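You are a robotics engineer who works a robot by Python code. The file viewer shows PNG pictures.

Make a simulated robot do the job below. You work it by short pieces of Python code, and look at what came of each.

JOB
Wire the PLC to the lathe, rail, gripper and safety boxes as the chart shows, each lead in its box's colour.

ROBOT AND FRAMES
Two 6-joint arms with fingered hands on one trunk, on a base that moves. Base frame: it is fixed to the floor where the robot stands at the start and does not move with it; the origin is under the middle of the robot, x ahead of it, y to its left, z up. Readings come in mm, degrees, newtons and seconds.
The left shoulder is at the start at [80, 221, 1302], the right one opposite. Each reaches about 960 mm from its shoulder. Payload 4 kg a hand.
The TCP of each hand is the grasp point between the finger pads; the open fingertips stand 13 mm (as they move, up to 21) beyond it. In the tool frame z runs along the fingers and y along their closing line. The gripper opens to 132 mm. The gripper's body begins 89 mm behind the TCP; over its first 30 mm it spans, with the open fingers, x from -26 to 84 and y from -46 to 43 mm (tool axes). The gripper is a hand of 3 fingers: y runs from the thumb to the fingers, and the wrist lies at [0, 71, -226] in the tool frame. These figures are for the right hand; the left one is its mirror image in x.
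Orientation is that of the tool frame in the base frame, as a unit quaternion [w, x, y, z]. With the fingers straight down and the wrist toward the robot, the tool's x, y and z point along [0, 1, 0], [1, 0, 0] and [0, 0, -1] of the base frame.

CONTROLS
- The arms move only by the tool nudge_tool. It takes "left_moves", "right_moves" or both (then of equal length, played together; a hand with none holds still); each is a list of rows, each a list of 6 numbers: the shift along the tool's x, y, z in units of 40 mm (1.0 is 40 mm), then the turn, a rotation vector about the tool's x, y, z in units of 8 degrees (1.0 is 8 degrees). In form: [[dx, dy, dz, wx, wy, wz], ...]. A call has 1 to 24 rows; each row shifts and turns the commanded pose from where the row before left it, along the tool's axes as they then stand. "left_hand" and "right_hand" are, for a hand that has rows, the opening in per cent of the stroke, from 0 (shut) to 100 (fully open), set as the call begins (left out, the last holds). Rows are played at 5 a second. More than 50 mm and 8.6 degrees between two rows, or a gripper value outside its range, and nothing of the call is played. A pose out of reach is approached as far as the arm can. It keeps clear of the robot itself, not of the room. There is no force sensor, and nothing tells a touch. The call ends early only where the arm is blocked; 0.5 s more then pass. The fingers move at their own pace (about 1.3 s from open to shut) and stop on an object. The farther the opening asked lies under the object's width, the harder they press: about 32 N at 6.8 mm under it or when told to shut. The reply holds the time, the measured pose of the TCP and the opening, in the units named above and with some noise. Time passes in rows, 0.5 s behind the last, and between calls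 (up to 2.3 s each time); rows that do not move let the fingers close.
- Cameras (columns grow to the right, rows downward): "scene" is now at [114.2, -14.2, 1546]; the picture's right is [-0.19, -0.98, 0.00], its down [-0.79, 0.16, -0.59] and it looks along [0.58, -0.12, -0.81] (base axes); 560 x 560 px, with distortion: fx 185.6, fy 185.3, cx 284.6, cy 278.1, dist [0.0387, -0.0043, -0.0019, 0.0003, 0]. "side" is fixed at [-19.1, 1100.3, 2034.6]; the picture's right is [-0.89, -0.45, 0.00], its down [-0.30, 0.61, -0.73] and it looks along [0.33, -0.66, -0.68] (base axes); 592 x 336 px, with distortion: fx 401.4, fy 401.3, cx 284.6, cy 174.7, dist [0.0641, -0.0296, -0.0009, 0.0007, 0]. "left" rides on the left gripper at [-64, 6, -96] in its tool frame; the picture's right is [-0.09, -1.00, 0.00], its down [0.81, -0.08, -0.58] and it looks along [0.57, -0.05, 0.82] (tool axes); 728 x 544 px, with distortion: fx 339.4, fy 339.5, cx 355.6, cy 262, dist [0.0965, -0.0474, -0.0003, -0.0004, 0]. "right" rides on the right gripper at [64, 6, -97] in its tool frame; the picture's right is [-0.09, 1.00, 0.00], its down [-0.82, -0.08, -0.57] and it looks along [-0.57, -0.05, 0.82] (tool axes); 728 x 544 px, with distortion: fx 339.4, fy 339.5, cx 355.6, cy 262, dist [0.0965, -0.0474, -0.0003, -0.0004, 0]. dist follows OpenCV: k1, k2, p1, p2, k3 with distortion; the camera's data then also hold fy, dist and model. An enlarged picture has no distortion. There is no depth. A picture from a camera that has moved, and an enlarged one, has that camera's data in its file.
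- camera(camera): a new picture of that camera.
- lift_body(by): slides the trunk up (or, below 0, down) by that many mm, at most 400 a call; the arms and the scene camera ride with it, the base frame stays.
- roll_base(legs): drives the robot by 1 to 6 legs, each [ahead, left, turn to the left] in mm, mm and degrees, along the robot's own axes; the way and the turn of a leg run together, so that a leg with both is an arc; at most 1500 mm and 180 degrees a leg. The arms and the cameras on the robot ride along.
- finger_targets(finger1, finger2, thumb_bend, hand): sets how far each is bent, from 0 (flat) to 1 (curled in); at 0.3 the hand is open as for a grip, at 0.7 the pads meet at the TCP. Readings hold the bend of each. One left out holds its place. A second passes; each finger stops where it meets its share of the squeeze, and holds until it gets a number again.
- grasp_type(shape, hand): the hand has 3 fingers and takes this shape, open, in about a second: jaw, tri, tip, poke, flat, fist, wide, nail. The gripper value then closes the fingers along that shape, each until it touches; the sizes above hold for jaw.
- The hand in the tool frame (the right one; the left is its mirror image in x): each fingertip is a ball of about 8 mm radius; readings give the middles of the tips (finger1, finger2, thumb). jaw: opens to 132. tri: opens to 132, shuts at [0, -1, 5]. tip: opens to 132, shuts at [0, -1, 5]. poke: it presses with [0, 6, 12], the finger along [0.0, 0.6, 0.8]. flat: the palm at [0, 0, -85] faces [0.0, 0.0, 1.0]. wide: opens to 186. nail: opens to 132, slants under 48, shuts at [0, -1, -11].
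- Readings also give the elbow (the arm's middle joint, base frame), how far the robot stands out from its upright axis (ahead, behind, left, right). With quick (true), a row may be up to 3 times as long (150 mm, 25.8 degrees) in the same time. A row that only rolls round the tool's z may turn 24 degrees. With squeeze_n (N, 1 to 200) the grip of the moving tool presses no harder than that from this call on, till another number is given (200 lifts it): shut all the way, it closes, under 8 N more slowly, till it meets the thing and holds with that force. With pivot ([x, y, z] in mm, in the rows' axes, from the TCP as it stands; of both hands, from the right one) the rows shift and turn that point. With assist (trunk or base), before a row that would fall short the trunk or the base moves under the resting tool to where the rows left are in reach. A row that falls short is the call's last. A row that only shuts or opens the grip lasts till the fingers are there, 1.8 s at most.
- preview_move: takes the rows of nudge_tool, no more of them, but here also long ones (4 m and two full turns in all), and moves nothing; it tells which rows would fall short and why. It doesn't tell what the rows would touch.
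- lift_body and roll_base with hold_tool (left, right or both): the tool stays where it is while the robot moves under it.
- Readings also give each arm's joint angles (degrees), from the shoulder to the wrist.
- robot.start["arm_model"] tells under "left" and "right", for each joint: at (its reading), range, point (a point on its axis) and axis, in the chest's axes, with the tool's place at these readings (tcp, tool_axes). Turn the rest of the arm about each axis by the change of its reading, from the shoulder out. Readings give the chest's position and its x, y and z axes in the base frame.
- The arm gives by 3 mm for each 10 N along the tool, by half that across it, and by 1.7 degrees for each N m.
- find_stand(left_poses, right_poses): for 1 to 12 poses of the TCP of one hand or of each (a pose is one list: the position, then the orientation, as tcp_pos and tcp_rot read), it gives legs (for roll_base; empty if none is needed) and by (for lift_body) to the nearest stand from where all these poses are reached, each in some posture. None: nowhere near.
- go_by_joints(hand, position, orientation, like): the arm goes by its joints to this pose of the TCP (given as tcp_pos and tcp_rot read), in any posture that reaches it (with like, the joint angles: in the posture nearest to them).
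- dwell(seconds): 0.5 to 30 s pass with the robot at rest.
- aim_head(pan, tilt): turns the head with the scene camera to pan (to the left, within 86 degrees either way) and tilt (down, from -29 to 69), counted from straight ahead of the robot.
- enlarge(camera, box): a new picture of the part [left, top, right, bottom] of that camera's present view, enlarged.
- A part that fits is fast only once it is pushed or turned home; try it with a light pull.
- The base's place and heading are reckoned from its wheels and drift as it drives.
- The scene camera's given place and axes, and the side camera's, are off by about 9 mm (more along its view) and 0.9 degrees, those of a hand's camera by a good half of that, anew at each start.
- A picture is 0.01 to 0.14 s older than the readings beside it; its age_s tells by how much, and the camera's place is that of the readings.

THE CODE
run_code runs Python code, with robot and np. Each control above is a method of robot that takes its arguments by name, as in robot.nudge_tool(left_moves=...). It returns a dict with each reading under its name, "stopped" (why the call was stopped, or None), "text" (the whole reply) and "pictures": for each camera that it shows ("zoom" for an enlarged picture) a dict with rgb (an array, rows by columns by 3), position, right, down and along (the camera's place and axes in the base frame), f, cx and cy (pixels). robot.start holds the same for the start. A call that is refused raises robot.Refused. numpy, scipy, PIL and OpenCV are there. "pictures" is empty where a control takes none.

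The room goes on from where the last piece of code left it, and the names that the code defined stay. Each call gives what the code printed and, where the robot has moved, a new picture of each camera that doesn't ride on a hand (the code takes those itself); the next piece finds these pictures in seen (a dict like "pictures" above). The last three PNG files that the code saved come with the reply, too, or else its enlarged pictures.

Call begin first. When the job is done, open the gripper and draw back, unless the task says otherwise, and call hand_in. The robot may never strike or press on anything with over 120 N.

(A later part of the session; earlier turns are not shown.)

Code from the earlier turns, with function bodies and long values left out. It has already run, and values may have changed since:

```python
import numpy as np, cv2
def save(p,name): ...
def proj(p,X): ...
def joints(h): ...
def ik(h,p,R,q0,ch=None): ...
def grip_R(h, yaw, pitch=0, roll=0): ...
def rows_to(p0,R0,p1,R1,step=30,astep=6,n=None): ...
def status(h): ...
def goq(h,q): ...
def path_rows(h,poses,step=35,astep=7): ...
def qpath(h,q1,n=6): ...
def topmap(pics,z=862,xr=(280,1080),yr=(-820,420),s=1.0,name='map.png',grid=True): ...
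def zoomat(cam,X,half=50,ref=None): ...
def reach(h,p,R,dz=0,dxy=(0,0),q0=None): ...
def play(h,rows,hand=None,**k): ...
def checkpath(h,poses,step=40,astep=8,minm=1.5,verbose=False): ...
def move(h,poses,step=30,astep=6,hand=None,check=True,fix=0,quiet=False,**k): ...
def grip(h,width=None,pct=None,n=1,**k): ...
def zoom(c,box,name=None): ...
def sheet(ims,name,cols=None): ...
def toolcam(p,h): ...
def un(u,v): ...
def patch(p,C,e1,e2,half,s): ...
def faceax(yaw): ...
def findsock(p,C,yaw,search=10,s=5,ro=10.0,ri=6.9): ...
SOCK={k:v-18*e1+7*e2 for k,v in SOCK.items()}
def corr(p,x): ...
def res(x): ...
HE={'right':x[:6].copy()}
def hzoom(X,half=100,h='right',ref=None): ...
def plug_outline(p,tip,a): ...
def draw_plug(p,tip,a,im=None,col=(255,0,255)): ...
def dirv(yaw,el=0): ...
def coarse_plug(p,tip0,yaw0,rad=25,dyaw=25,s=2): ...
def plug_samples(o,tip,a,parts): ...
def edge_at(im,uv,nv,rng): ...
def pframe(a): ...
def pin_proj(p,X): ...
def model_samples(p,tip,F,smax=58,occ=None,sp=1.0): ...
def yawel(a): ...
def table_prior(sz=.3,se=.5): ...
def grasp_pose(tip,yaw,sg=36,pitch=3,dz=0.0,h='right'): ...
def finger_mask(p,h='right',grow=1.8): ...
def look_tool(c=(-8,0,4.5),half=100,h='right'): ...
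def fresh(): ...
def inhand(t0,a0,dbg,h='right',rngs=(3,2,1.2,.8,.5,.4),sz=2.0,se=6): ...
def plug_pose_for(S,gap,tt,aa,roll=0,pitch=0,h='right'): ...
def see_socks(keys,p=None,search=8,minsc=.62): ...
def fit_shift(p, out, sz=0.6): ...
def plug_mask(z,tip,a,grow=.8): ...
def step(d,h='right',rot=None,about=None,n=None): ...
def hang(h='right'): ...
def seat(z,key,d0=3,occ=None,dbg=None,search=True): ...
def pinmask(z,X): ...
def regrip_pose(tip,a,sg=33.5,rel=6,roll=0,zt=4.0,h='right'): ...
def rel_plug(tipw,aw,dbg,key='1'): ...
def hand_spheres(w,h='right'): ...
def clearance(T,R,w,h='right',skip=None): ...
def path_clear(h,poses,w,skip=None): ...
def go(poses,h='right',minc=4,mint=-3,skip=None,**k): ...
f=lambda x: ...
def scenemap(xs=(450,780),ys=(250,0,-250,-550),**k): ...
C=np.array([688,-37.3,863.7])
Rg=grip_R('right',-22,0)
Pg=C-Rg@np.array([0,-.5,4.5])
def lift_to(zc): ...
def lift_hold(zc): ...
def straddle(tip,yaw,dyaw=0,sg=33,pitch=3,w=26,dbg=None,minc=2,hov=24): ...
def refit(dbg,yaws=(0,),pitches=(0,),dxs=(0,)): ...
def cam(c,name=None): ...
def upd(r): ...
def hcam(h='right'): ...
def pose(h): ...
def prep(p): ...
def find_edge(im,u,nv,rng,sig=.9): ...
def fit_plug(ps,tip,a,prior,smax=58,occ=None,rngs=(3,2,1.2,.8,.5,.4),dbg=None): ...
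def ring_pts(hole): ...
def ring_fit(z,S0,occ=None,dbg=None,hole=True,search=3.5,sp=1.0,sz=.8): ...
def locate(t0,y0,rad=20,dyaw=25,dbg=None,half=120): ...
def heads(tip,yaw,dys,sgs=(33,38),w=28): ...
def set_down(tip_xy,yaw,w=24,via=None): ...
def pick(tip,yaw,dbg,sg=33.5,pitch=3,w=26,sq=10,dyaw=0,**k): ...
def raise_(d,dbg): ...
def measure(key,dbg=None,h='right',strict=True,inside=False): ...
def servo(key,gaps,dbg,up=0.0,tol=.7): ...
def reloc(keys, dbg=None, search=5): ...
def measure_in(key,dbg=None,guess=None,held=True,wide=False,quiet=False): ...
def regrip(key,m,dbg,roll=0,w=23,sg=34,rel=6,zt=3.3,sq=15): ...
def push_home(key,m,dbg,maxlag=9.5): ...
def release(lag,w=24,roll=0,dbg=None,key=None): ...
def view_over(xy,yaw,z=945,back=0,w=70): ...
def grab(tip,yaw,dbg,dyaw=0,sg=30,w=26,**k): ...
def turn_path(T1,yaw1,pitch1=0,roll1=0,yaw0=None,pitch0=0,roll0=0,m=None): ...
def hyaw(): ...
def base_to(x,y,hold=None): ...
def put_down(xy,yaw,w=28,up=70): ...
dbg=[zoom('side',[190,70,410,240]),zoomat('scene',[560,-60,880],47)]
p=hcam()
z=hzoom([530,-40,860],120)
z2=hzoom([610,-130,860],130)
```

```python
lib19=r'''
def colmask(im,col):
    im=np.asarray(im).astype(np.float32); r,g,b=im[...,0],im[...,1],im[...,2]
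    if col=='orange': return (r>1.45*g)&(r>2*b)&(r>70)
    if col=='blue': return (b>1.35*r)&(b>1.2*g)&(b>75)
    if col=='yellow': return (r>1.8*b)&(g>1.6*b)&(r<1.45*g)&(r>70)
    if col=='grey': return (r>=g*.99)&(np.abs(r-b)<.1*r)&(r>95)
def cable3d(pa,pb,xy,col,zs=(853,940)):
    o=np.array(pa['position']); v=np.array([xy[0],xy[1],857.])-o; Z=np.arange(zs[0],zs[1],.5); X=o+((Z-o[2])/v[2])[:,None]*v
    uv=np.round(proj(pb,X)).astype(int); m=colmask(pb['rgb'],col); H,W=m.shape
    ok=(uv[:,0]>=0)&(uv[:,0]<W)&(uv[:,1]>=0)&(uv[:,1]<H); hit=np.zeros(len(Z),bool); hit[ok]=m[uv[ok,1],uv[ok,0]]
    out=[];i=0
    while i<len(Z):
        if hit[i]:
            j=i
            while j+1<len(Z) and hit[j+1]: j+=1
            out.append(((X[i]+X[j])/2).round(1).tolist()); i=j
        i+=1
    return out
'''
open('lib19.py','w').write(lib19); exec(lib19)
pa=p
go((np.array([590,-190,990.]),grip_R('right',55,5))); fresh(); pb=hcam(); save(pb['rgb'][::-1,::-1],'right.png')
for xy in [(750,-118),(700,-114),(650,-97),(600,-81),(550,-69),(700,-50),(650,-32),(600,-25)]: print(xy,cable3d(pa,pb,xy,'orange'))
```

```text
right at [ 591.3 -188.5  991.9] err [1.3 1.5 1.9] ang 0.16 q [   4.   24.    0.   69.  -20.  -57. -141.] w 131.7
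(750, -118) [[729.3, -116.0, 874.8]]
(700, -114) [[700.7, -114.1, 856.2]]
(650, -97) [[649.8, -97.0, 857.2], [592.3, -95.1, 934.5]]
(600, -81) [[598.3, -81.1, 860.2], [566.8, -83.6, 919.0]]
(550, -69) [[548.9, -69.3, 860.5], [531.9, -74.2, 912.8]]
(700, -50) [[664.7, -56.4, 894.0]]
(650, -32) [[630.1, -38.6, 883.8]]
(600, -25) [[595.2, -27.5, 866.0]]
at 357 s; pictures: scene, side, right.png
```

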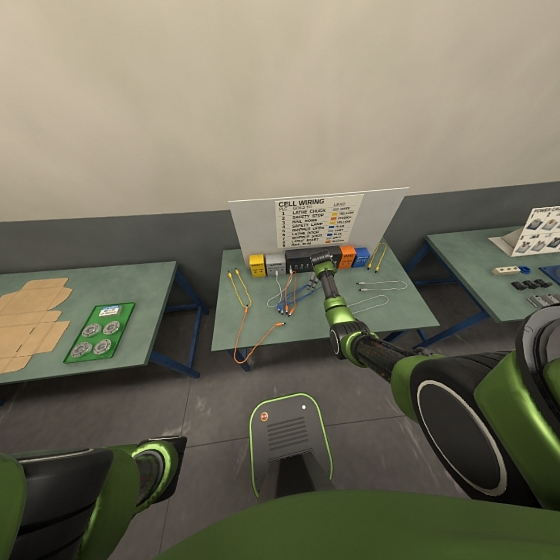

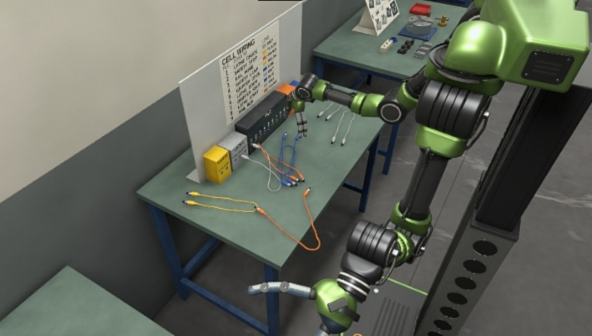

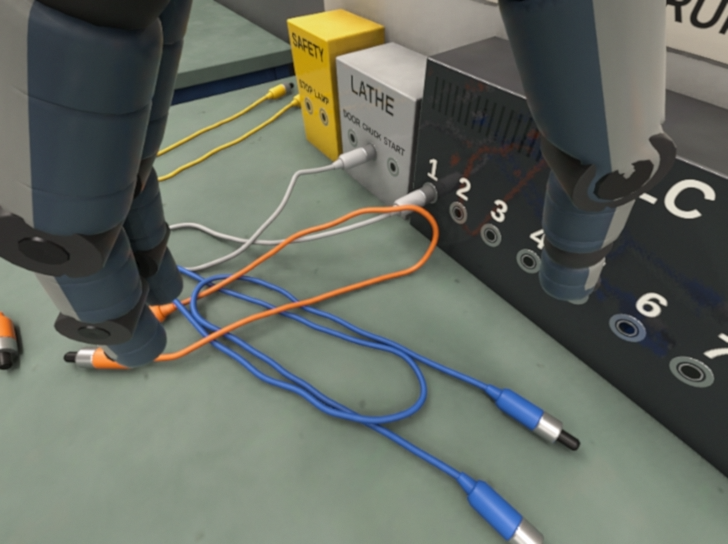

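```python
go((np.array([500,-100,1050.]),grip_R('right',10,0)),hand=22/1.32)
base_to(40,110); lift_to(1500)
go((np.array([600,-40,960.]),grip_R('right',-10,0))); fresh()
print(reloc(['2','START'],search=8))
p2=hcam()
for xy in [(650,-32),(630,-28),(610,-26)]:
    pass
C=np.array([615,-34,876.5])+(SOCK['1']-[748.8,-86.9,902.1]); Rg=grip_R('right',-15,-10); Pg=C-Rg@np.array([0,-.5,2.5])
Rg=grip_R('right',-15,0); Pg=C-Rg@np.array([0,-.5,3.])
go((Pg+[0,0,30],Rg),step=15); go((Pg,Rg),step=8); fresh()
save(look_tool(half=170)['rgb'][::-1,::-1],'dbg.png')
```

```text
right at [ 500.1 -100.7 1051.7] err [ 0.1 -0.7  1.7] ang 0.27 q [ -11.   20.    0.   85.  -41. -102.  -98.] w 22.7
base [40.5, 113.9, -0.1] None
low margin 1.0526344682959206 [ -15.6   20.8    0.    79.1  -39.4 -113.9  -76.5]
Traceback (most recent call last):
  File "code86", line 4, in <module>
    go((np.array([600,-40,960.]),grip_R('right',-10,0))); fresh()
    ~~^^^^^^^^^^^^^^^^^^^^^^^^^^^^^^^^^^^^^^^^^^^^^^^^^^
RuntimeError: path not reachable
at 363 s; pictures: scene, side
```

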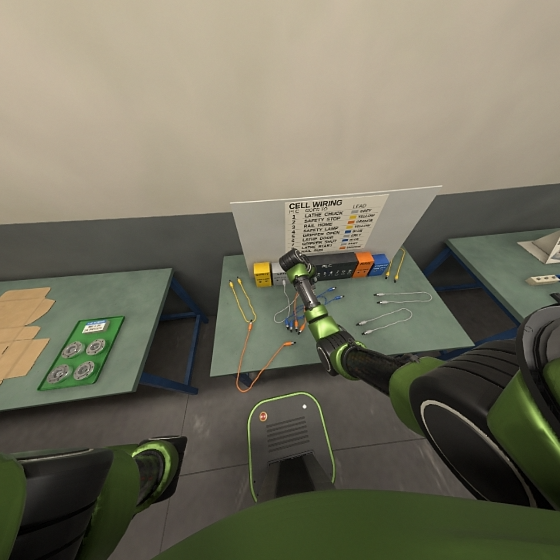

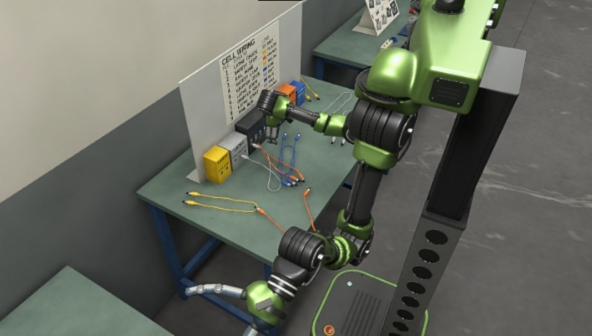

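```python
go((np.array([610,-70,955.]),grip_R('right',0,5)),hand=60); fresh()
print(reloc(['2','3'],search=8)); pa=hcam()
go((np.array([600,-100,960.]),grip_R('right',40,0))); fresh(); pb=hcam()
topmap([pa],z=857,xr=(520,760),yr=(-200,80),s=3)
m=colmask(topmap([pa],z=857,xr=(520,760),yr=(-200,80),s=1,name=None),'orange')
for x in (660,640,620,600):
    ys=80-np.nonzero(m[760-x])[0]; y=np.median(ys[ys>ys.max()-8]); print(x,y,cable3d(pa,pb,(x,y),'orange'))
```

```text
right at [610.8 -70.4 955.6] err [ 0.8 -0.4  0.6] ang 0.21 q [ -13.   16.    0.   86.  -41. -103.  -84.] w 79.5
reloc 2 [ 1.6 -1.1 -0.1] 81 81
reloc 3 [ 1.7 -1.3 -0.2] 81 81
[ 1.6 -1.2  0. ]
right at [598.7 -99.  959.3] err [-1.3  1.  -0.7] ang 0.25 q [  -8.    9.    0.   96.  -34.  -82. -124.] w 79.6
660 -37.5 [[639.3, -42.6, 888.2]]
640 -31.5 [[626.5, -36.2, 881.2]]
620 -28.5 [[612.7, -31.9, 873.2]]
600 -26.0 [[595.7, -28.7, 869.2]]
at 367 s; pictures: scene, side, map.png
```

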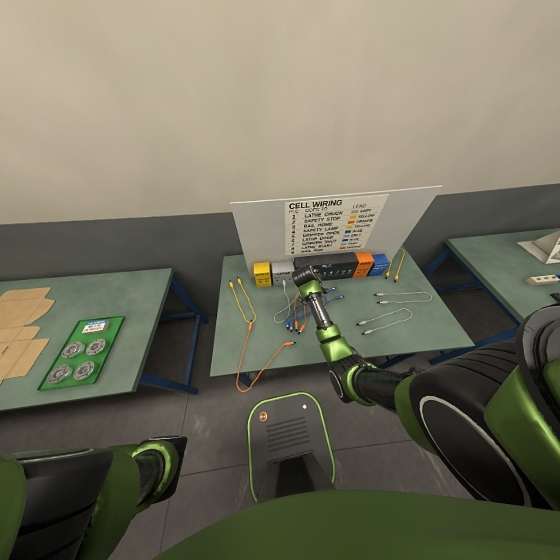

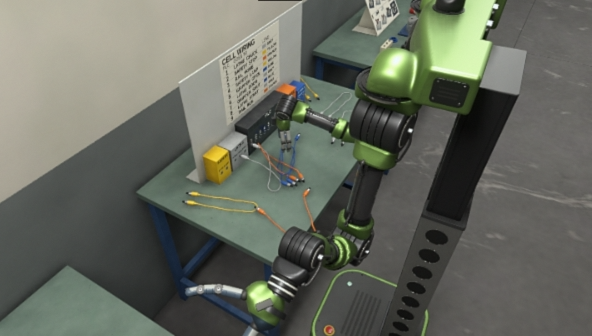

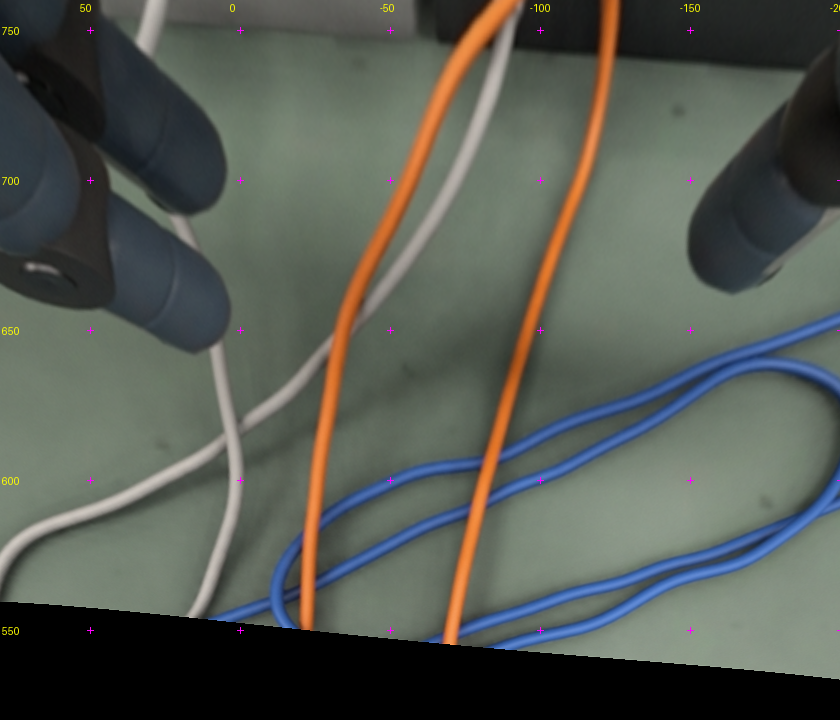

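```python
C=np.array([611,-31.7,873.3]); Rg=grip_R('right',-13,22); Pg=C-Rg@np.array([0,-.5,4.])
go((Pg+[-8,0,35],Rg),step=15,hand=18/1.32); go((Pg,Rg),step=8); fresh()
ims=[look_tool(half=150)['rgb'][::-1,::-1]]
grip('right',pct=0,squeeze_n=10); ims.append(look_tool(half=150)['rgb'][::-1,::-1]); sheet(ims,'dbg.png')
```

```text
right at [602.6 -31.2 911.4] err [ 0.9 -0.3 -0.6] ang 0.30 q [ -22.   10.    0.   84.  -45. -100.  -52.] w 18.2
right at [609.7 -29.9 878.4] err [0.  0.9 1.4] ang 0.54 q [-21.  11.   0.  76. -44. -95. -49.] w 18.2
right w 0.0 bend [0.7, 0.71, 0.7] tips [[11.5, 6.2, 6.1], [-12.1, 5.2, 6.0], [0.4, -9.5, 5.1]]
at 374 s; pictures: scene, side, dbg.png
```

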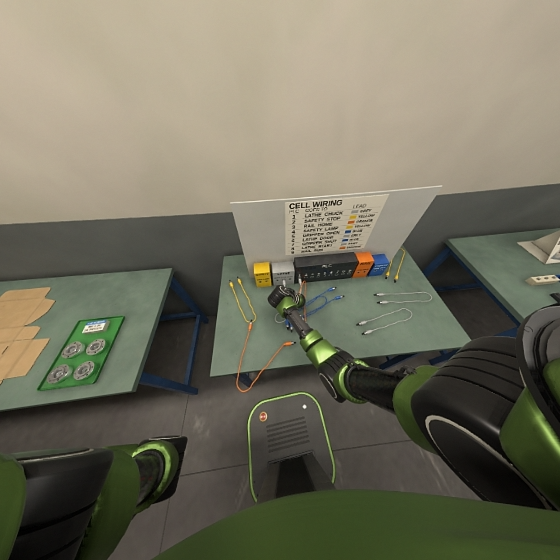

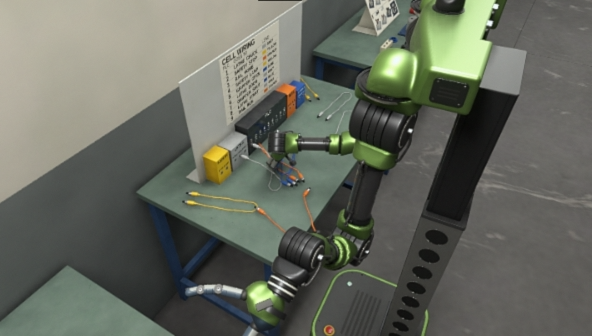

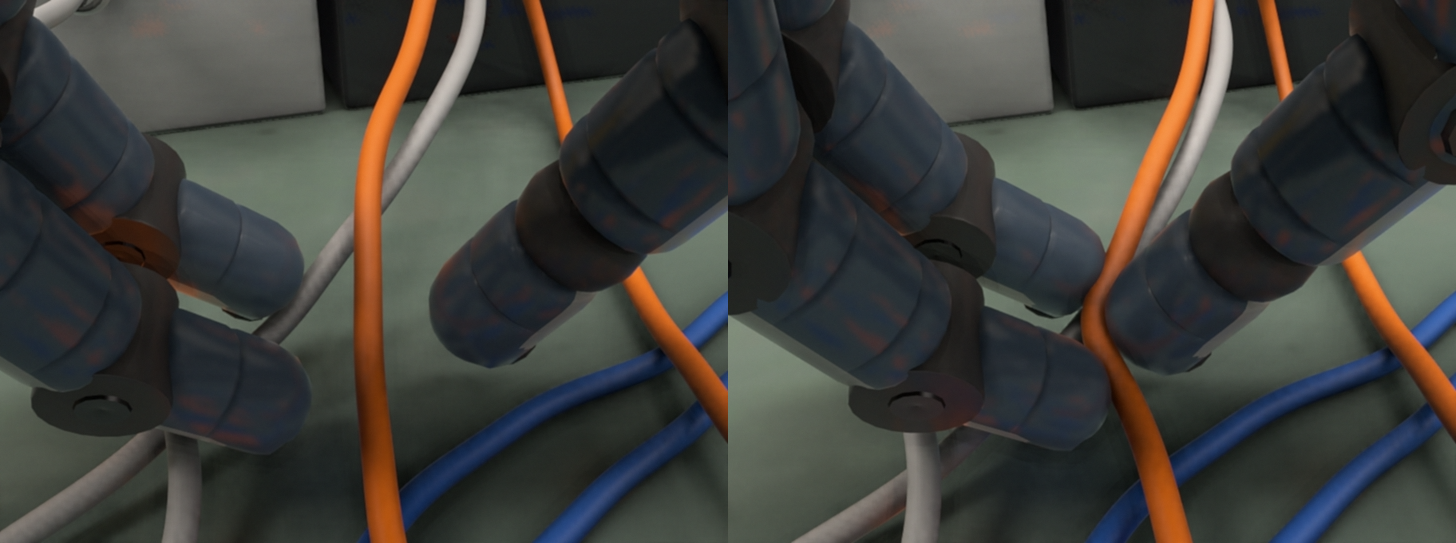

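```python
T,R=pose('right')
go([(T+[25,-8,40],R),(T+[50,-15,100],grip_R('right',-5,25))],step=12); fresh()
ims=[cam('right')['rgb'][::-1,::-1],zoom('side',[200,100,380,240])]
go([(T+[30,-15,200],grip_R('right',10,25))],step=15); fresh()
ims+=[cam('right')['rgb'][::-1,::-1],zoom('side',[200,100,380,240])]; sheet(ims,'dbg.png',2)
```

```text
right at [658.8 -45.9 979.1] err [-0.8 -1.   0.6] ang 0.45 q [-18.  14.   0.  88. -47. -96. -66.] w 0.0
right at [ 640.9  -45.8 1076. ] err [ 1.3 -0.9 -2.4] ang 0.35 q [-16.  12.   0. 109. -42. -97. -90.] w 0.0
at 380 s; pictures: scene, side, dbg.png
```

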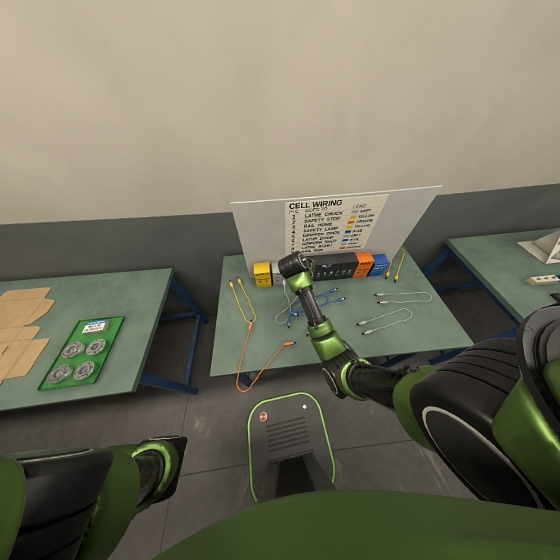

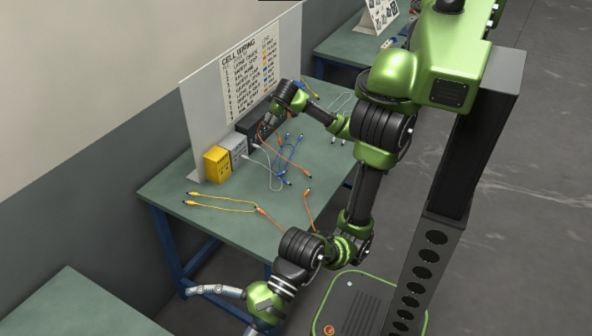

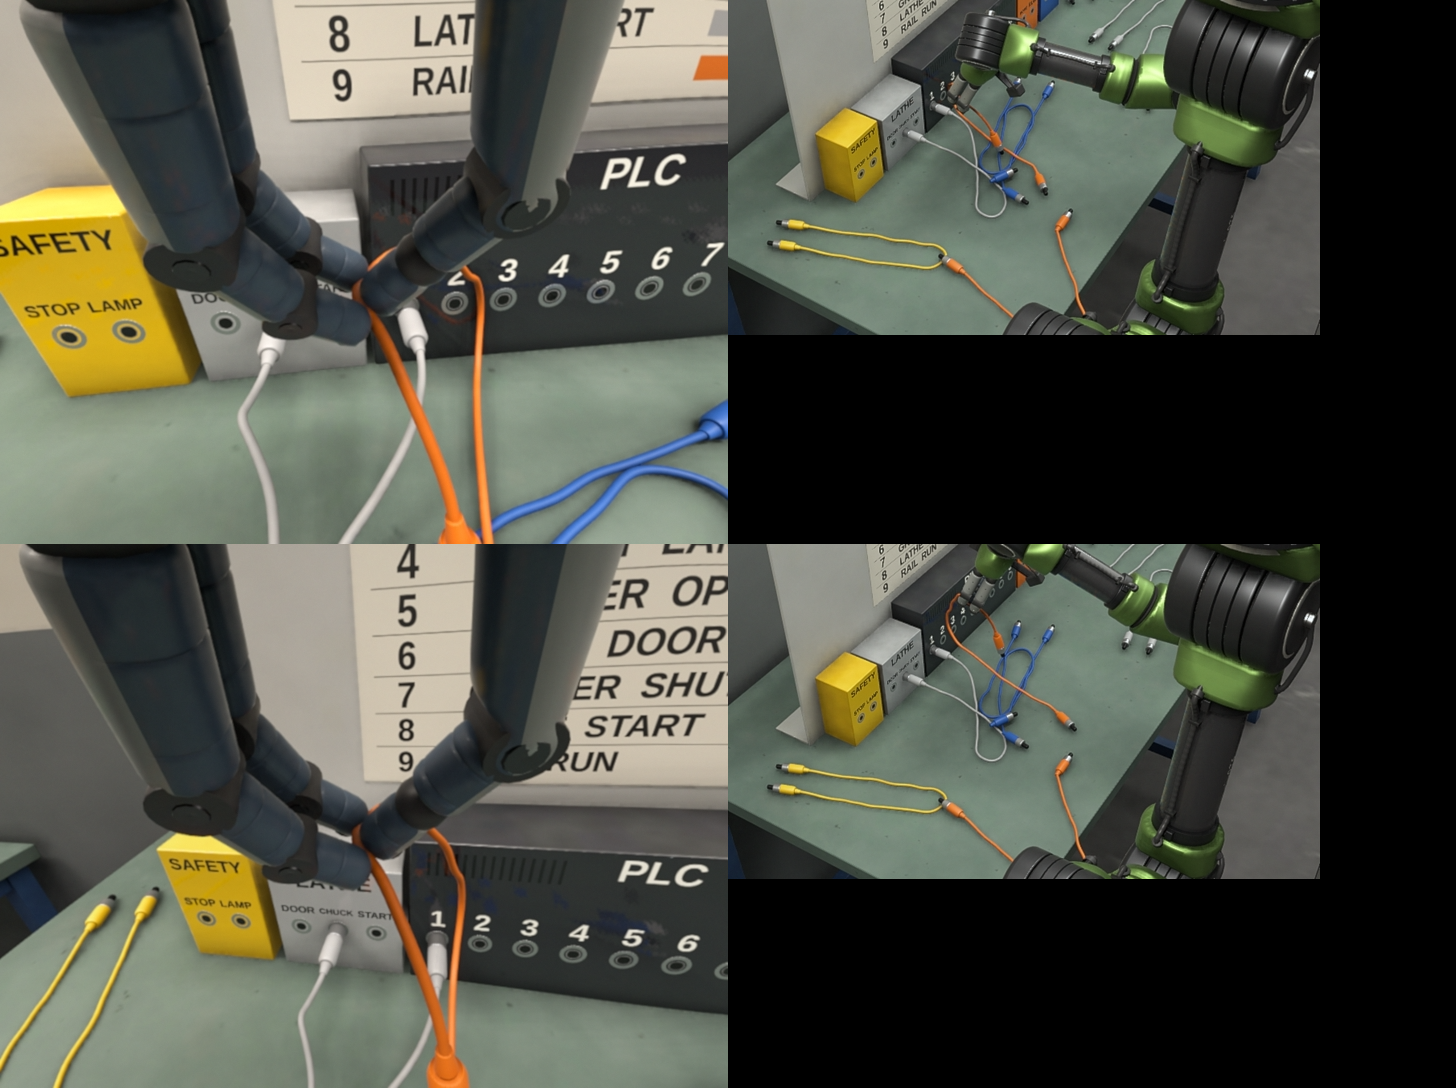

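```python
base_to(-60,-50); lift_hold(1560); status('right')
go(turn_path([420,-160,1060],72,15,pitch0=25),step=20); fresh()
sheet([zoom('side',[230,90,410,230]),zoomat('scene',[420,-130,880],47)],'dbg.png'); status('right')
```

```text
base [-61.7, -48.1, -0.1] None
right p [ 540.2 -206.8 1075.9] q [-15.6   8.9   0.  102.  -42.  -90.4 -83.4] w 0.0 stopped None t 383.4
right at [ 419.2 -159.  1060.4] err [-0.8  1.   0.4] ang 0.18 q [ -14.   -7.    0.  120.  -10.  -72. -143.] w 0.0
right p [ 419.2 -159.1 1060.5] q [ -13.6   -6.9    0.   119.6  -10.2  -71.8 -143.2] w 0.0 stopped None t 387.2
at 388 s; pictures: scene, side, dbg.png
```

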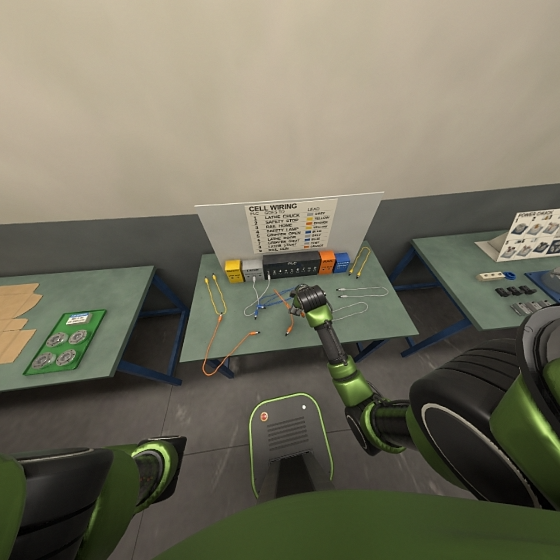

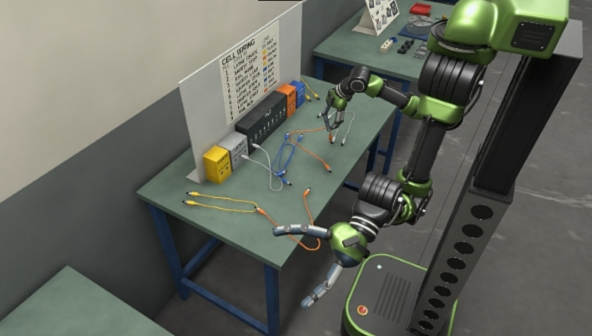

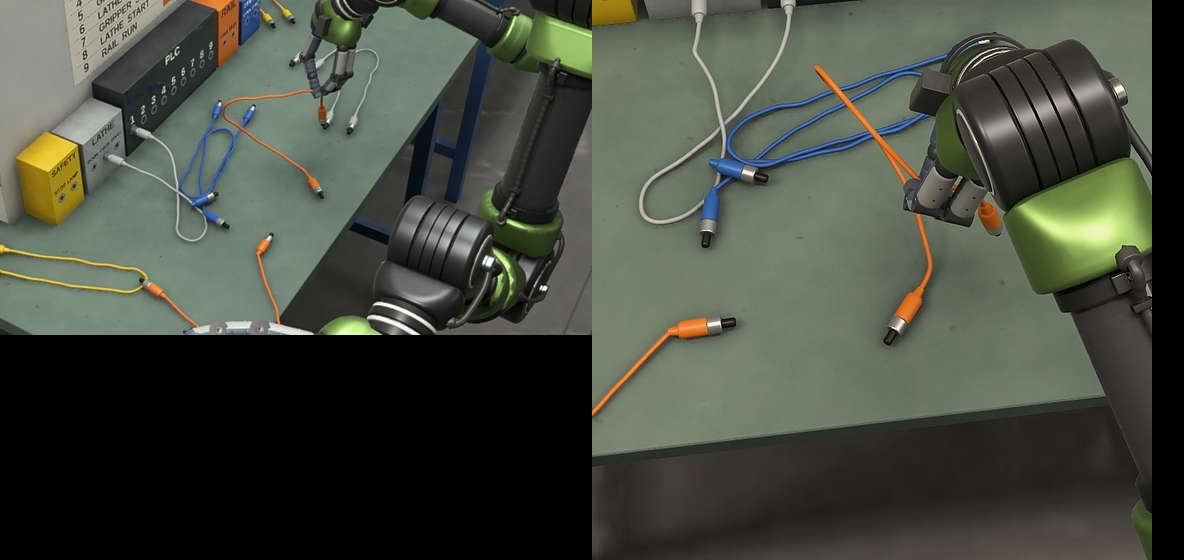

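```python
go([(np.array([385,-150,960.]),grip_R('right',80,8)),(np.array([380,-140,890.]),grip_R('right',82,0))],step=15); fresh()
sheet([zoom('side',[230,110,410,250]),zoomat('scene',[420,-130,880],47)],'dbg.png'); status('right')
```

```text
right at [ 381.  -139.8  888.4] err [ 1.   0.2 -1.6] ang 0.21 q [ -25.   -8.    0.   94.  -26.  -53. -137.] w 0.0
right p [ 381.  -139.8  888.4] q [ -25.4   -8.3    0.    93.4  -26.4  -53.1 -136.6] w 0.0 stopped None t 391.6
at 392 s; pictures: scene, side, dbg.png
```

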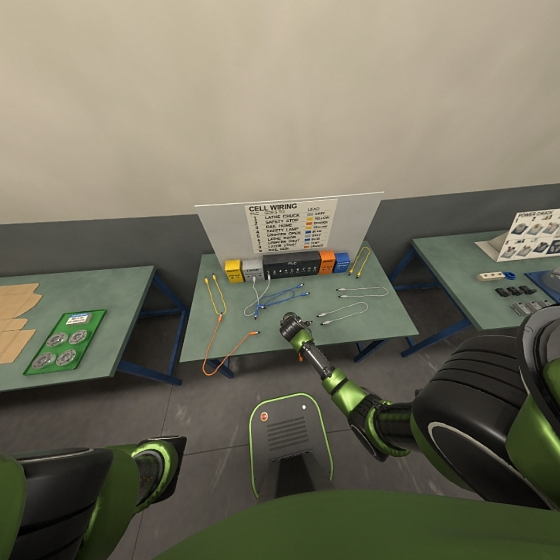

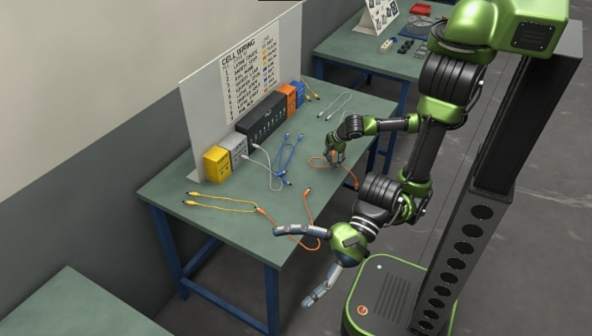

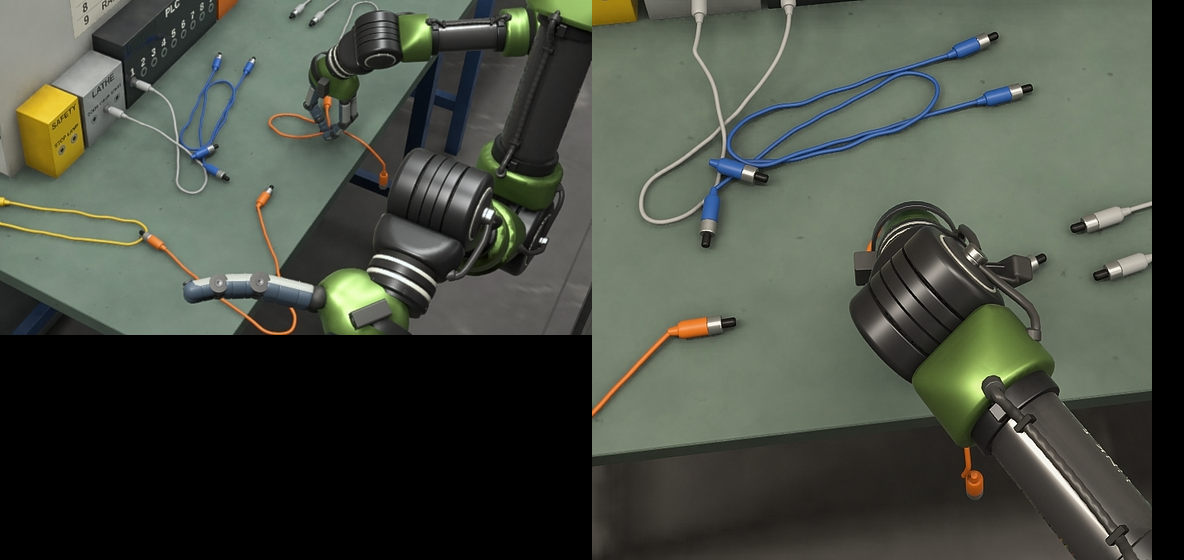

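```python
go([(np.array([410,-140,1000.]),grip_R('right',80,8)),(np.array([480,-140,1080.]),grip_R('right',78,12))],step=15); fresh()
sheet([zoom('side',[230,90,410,230]),zoomat('scene',[420,-130,880],47)],'dbg.png'); status('right')
```

```text
right at [ 480.  -141.7 1080. ] err [ 0.  -1.7 -0. ] ang 0.30 q [ -14.    5.    0.  111.   -8.  -75. -150.] w 0.0
right p [ 479.9 -141.7 1080.2] q [ -14.2    4.6    0.   111.2   -8.4  -75.3 -150.3] w 0.0 stopped None t 398.8
at 400 s; pictures: scene, side, dbg.png
```

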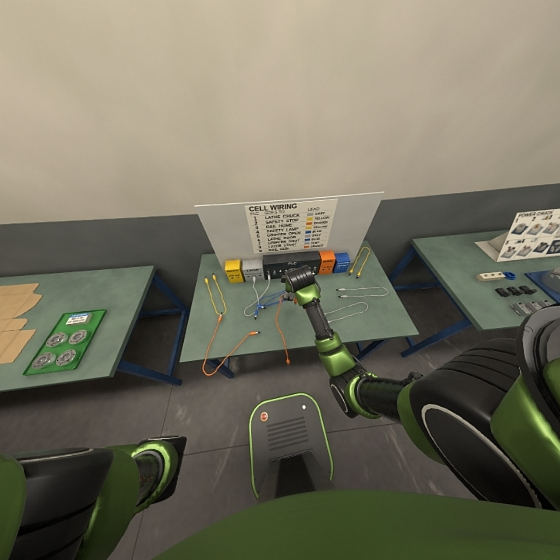

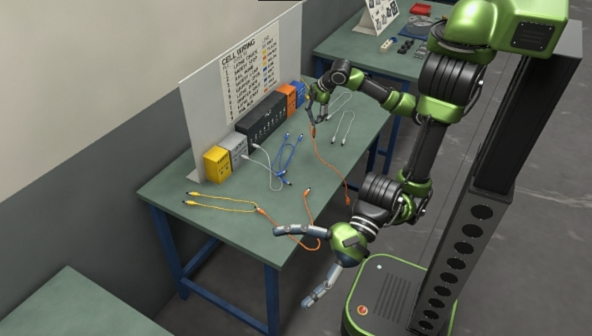

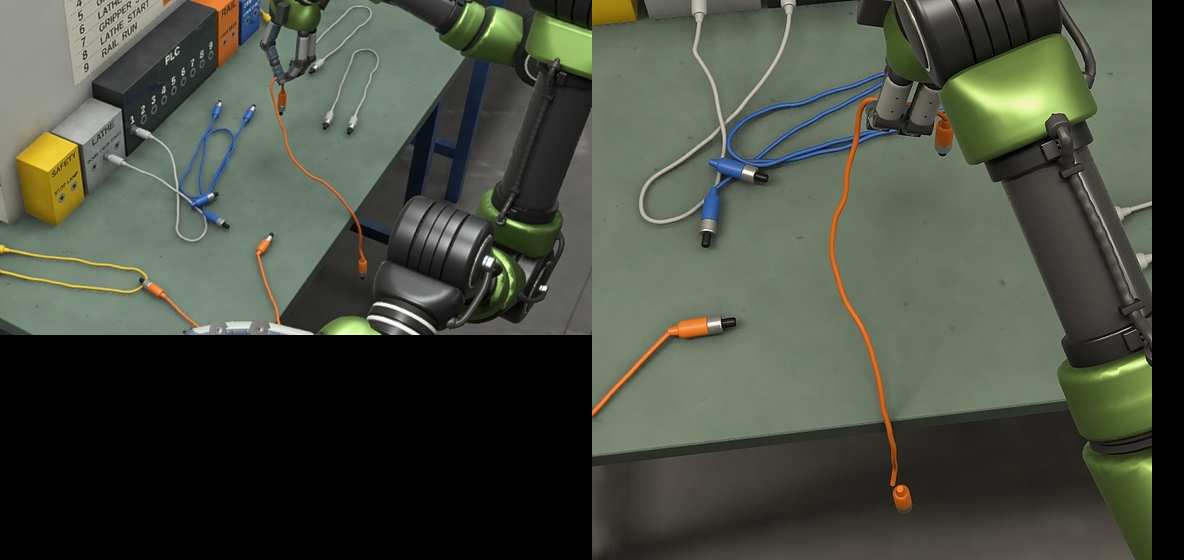

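```python
go([(np.array([540,-150,1220.]),grip_R('right',70,25)),(np.array([570,-160,1370.]),grip_R('right',62,40))],step=15); upd(robot.dwell(seconds=2))
ims=[zoom('side',[200,30,440,230]),corr(zoomat('scene',[520,-170,950],55),HE['scene'])]
sheet(ims,'dbg.png'); status('right')
```

```text
right at [ 567.5 -160.4 1370.8] err [-2.5 -0.4  0.8] ang 0.35 q [  -2.   31.    0.  122.    6.  -99. -131.] w 0.0
right p [ 567.5 -160.3 1370.7] q [  -1.7   30.9    0.   122.     6.4  -98.6 -131.1] w 0.0 stopped None t 408.5
at 409 s; pictures: scene, side, dbg.png
```

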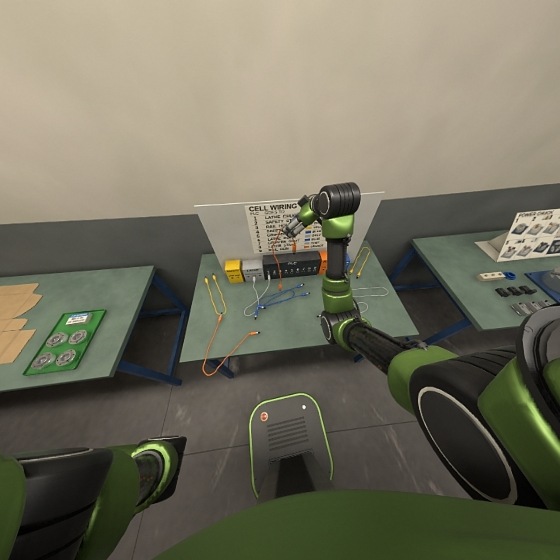

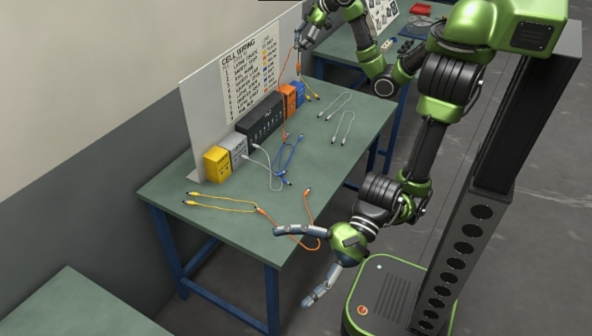

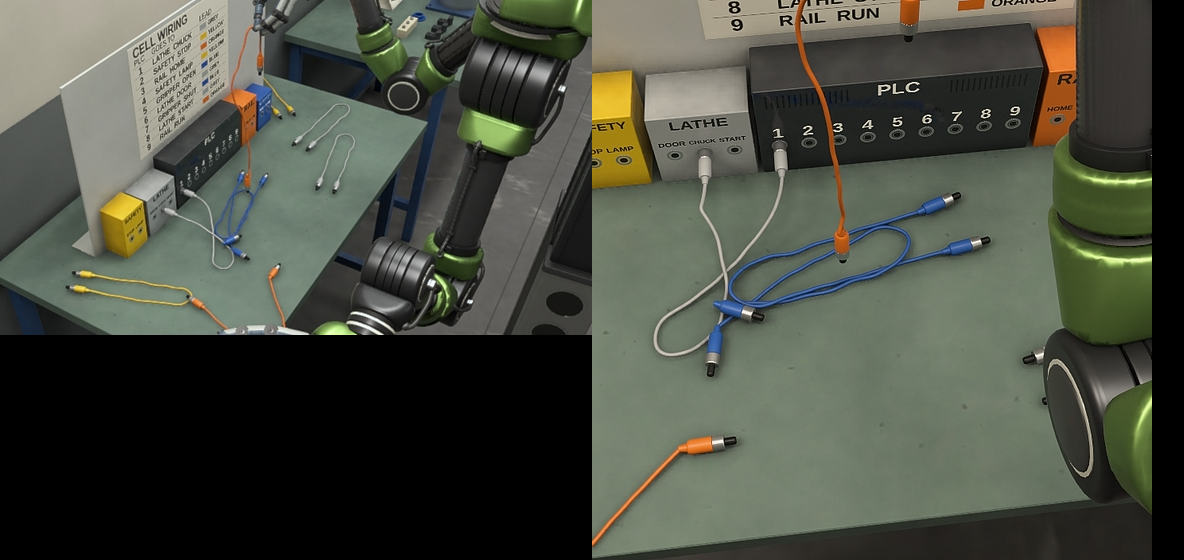

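```python
base_to(-150,-90); upd(robot.dwell(seconds=1.5))
T,R=pose('right'); print(T)
go([(np.array([478,-200,1250.]),grip_R('right',75,25)),(np.array([470,-200,1100.]),grip_R('right',82,10))],step=15); fresh()
ims=[zoom('side',[220,60,420,240]),corr(zoomat('scene',[450,-150,880],47),HE['scene'])]
sheet(ims,'dbg.png'); status('right')
```

```text
base [-145.8, -87.6, -0.0] None
[ 481.2 -205.2 1370.1]
right at [ 469.7 -197.9 1101.8] err [-0.3  2.1  1.8] ang 0.28 q [ -10.   17.    0.   99.   -4.  -75. -158.] w 0.0
right p [ 469.6 -197.8 1101.6] q [ -10.3   16.6    0.    99.2   -4.4  -75.  -158.3] w 0.0 stopped None t 420.7
at 421 s; pictures: scene, side, dbg.png
```

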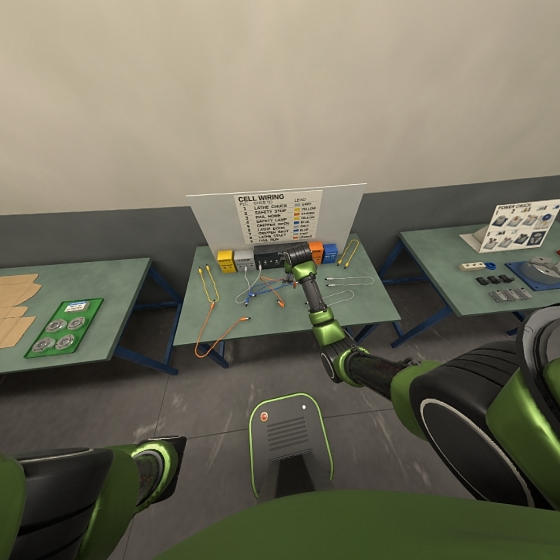

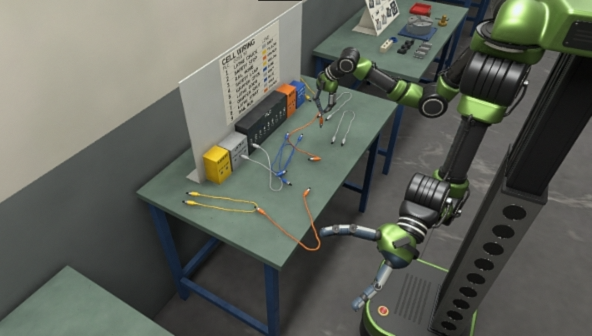

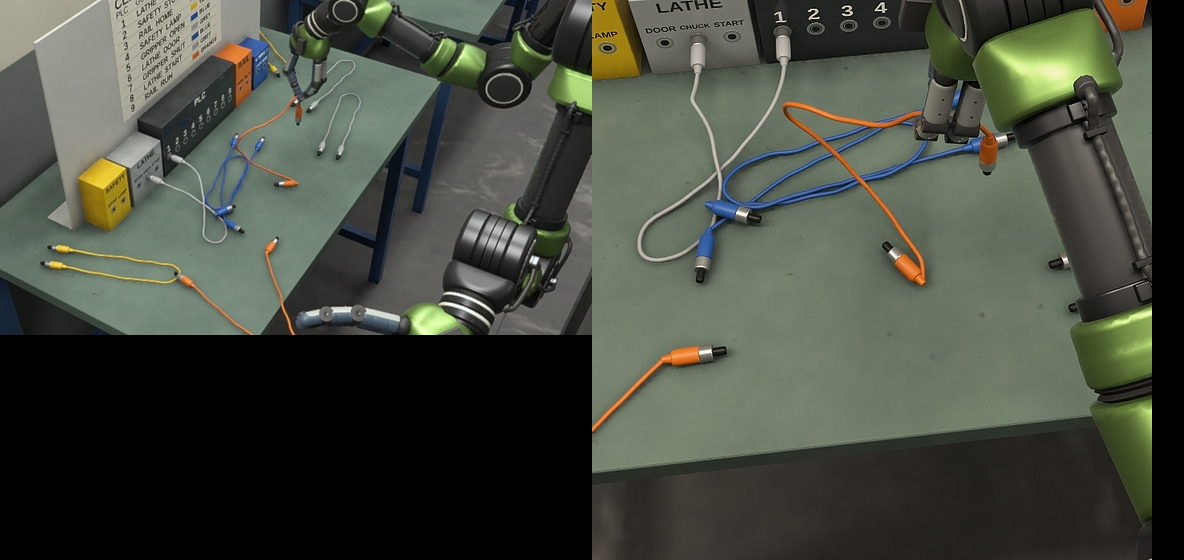

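```python
go([(np.array([430,-180,1000.]),grip_R('right',85,5)),(np.array([400,-170,900.]),grip_R('right',88,0))],step=12); fresh()
ims=[zoom('side',[220,100,420,250]),corr(zoomat('scene',[450,-150,880],47),HE['scene'])]
sheet(ims,'dbg.png'); status('right')
```

```text
right at [ 400.9 -172.3  898.9] err [ 0.9 -2.3 -1.1] ang 0.30 q [ -20.    7.    0.   78.  -19.  -49. -151.] w 0.0
right p [ 401.2 -172.4  899.4] q [ -19.8    6.9    0.    78.4  -18.5  -48.7 -150.9] w 0.0 stopped None t 426.4
at 427 s; pictures: scene, side, dbg.png
```

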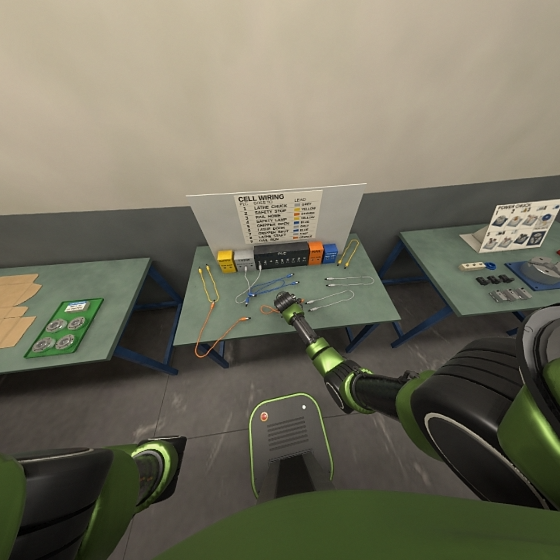

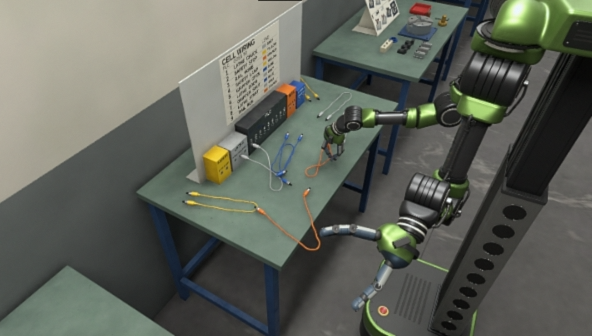

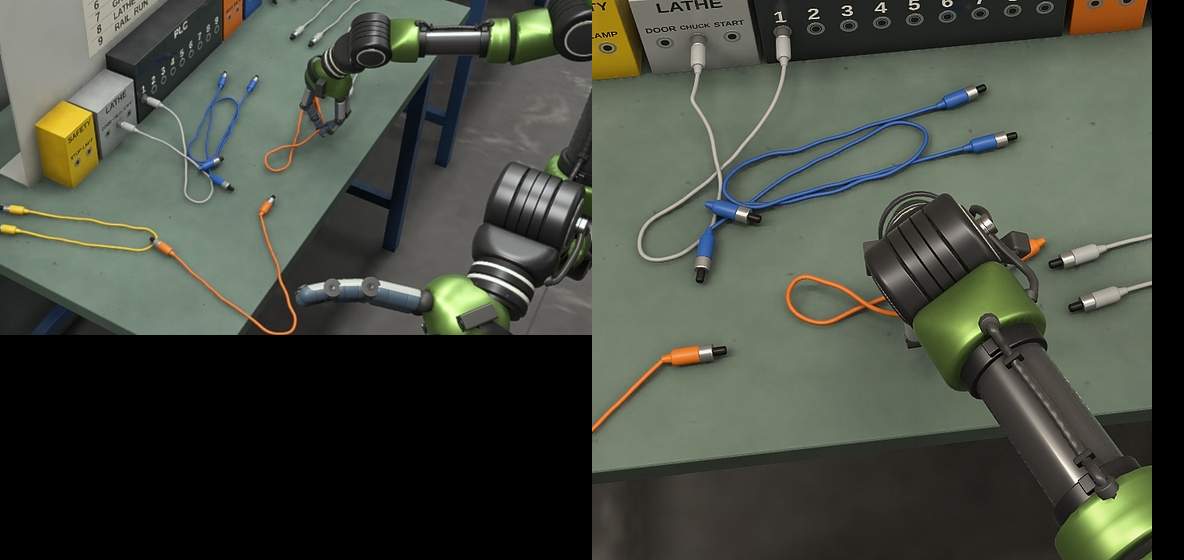

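```python
put_down((398,-160),88)
go(turn_path([300,-520,1150],10,30)); fresh(); pics=scenemap()
```

```text
right w 29.8 bend [0.61, 0.62, 0.61] tips [[12.3, 22.2, 5.7], [-11.7, 21.4, 5.2], [0.2, -23.9, 3.5]]
right at [ 300.3 -518.4 1150. ] err [ 0.3  1.6 -0. ] ang 0.15 q [  33.   -8.    0.  132.  -13.  -78. -124.] w 29.6
at 437 s; pictures: scene, side, map.png
```

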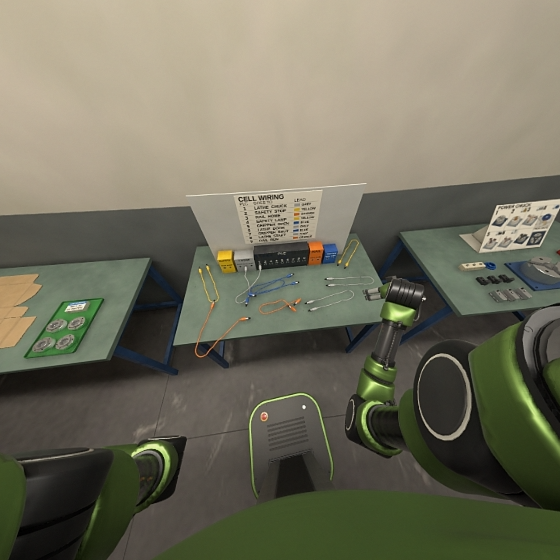

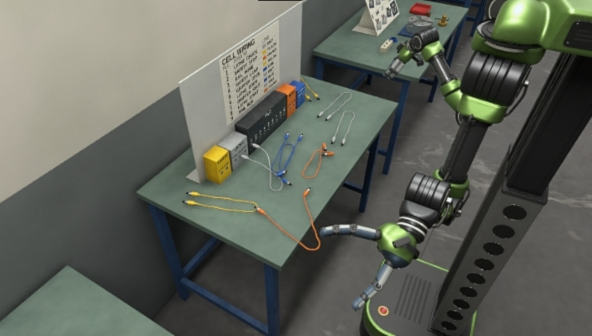

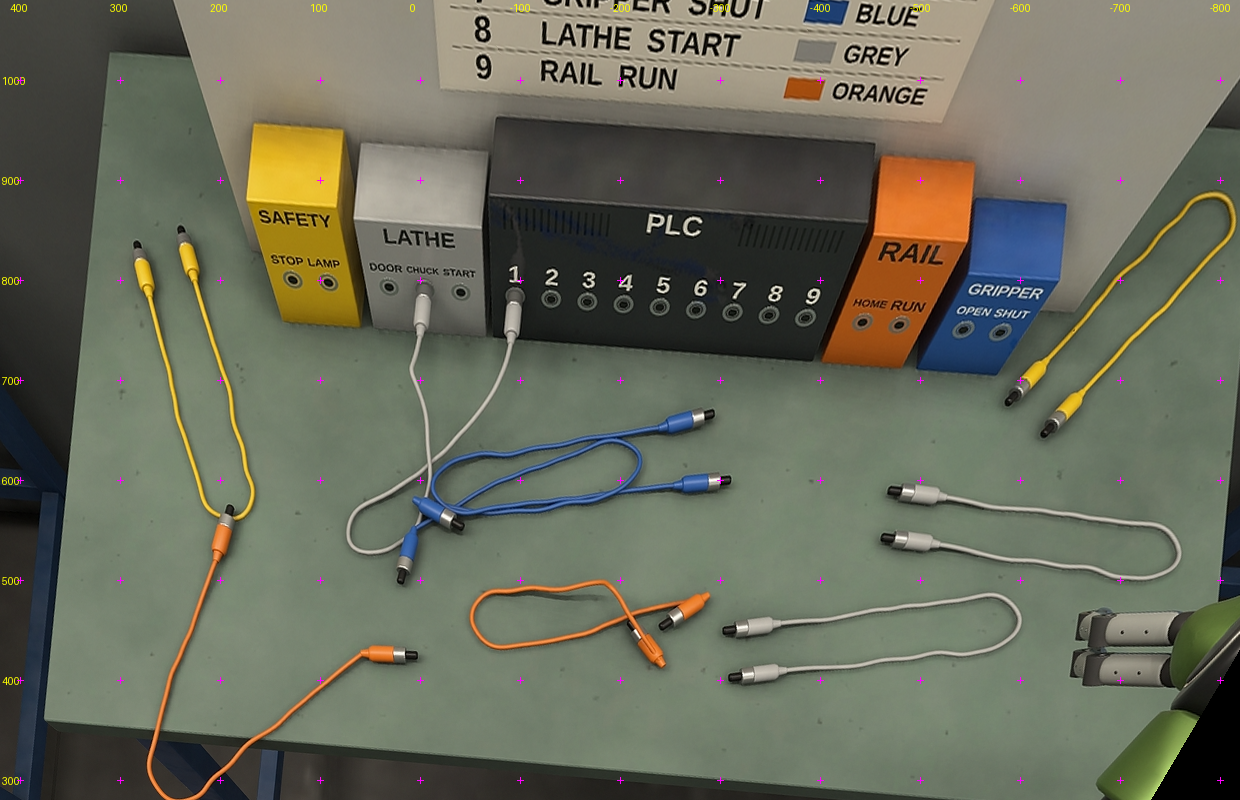

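```python
go((np.array([380,-330,1050.]),grip_R('right',0,10)),hand=50)
base_to(70,-290); lift_to(1570); status('right')
go(turn_path([598,-330,925],-20,0,pitch0=10)); fresh()
dbg=[]
tip,yaw=locate((598,-312),-87,dbg=dbg)
print(ik('right',np.array([596,-283,900.]),grip_R('right',yaw,0),joints('right')),ik('right',np.array([596,-283,850.]),grip_R('right',yaw,0),joints('right')))
upd(robot.grasp_type(shape='nail',hand='right'))
for w in (40,30,25): grip('right',w)
sheet(dbg,'dbg.png')
```

```text
right at [ 380.5 -333.9 1052. ] err [ 0.5 -3.9  2. ] ang 0.25 q [  -7.    6.    0.  104.  -42. -102.  -92.] w 65.5
base [61.8, -290.9, -0.2] None
right p [ 593.1 -536.4 1062.7] q [  -6.9    6.2    0.   104.6  -42.1 -102.5  -92. ] w 65.5 stopped None t 442.7
right at [ 594.7 -330.3  926.3] err [-3.3 -0.3  1.3] ang 0.25 q [ -28.   28.    0.   52.  -27. -109.  -44.] w 65.5
plug [ 599.2 -305.5  859.3] yaw -84.1 sc 1.86 inl 0.93 gap 134.3
(array([-24.7,  46.6,   0. ,  12.1,  11.9, -96.6,  15.8]), 4.210790639671876) (array([-24.7,  43.2,   0. ,  12.1,  11.8, -90.5,  14.8]), 29.964121718075514)
right w 40.0 bend [0.62, 0.62, 0.48] tips [[11.2, 28.0, -10.7], [-12.1, 28.2, -9.3], [0.0, -29.3, -11.6]]
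right w 30.4 bend [0.66, 0.66, 0.48] tips [[12.3, 22.5, -11.4], [-11.7, 23.7, -10.0], [0.2, -24.2, -12.1]]
right w 24.6 bend [0.68, 0.68, 0.48] tips [[11.7, 20.4, -11.2], [-11.5, 21.0, -10.9], [0.2, -20.6, -11.0]]
at 452 s; pictures: scene, side, dbg.png
```

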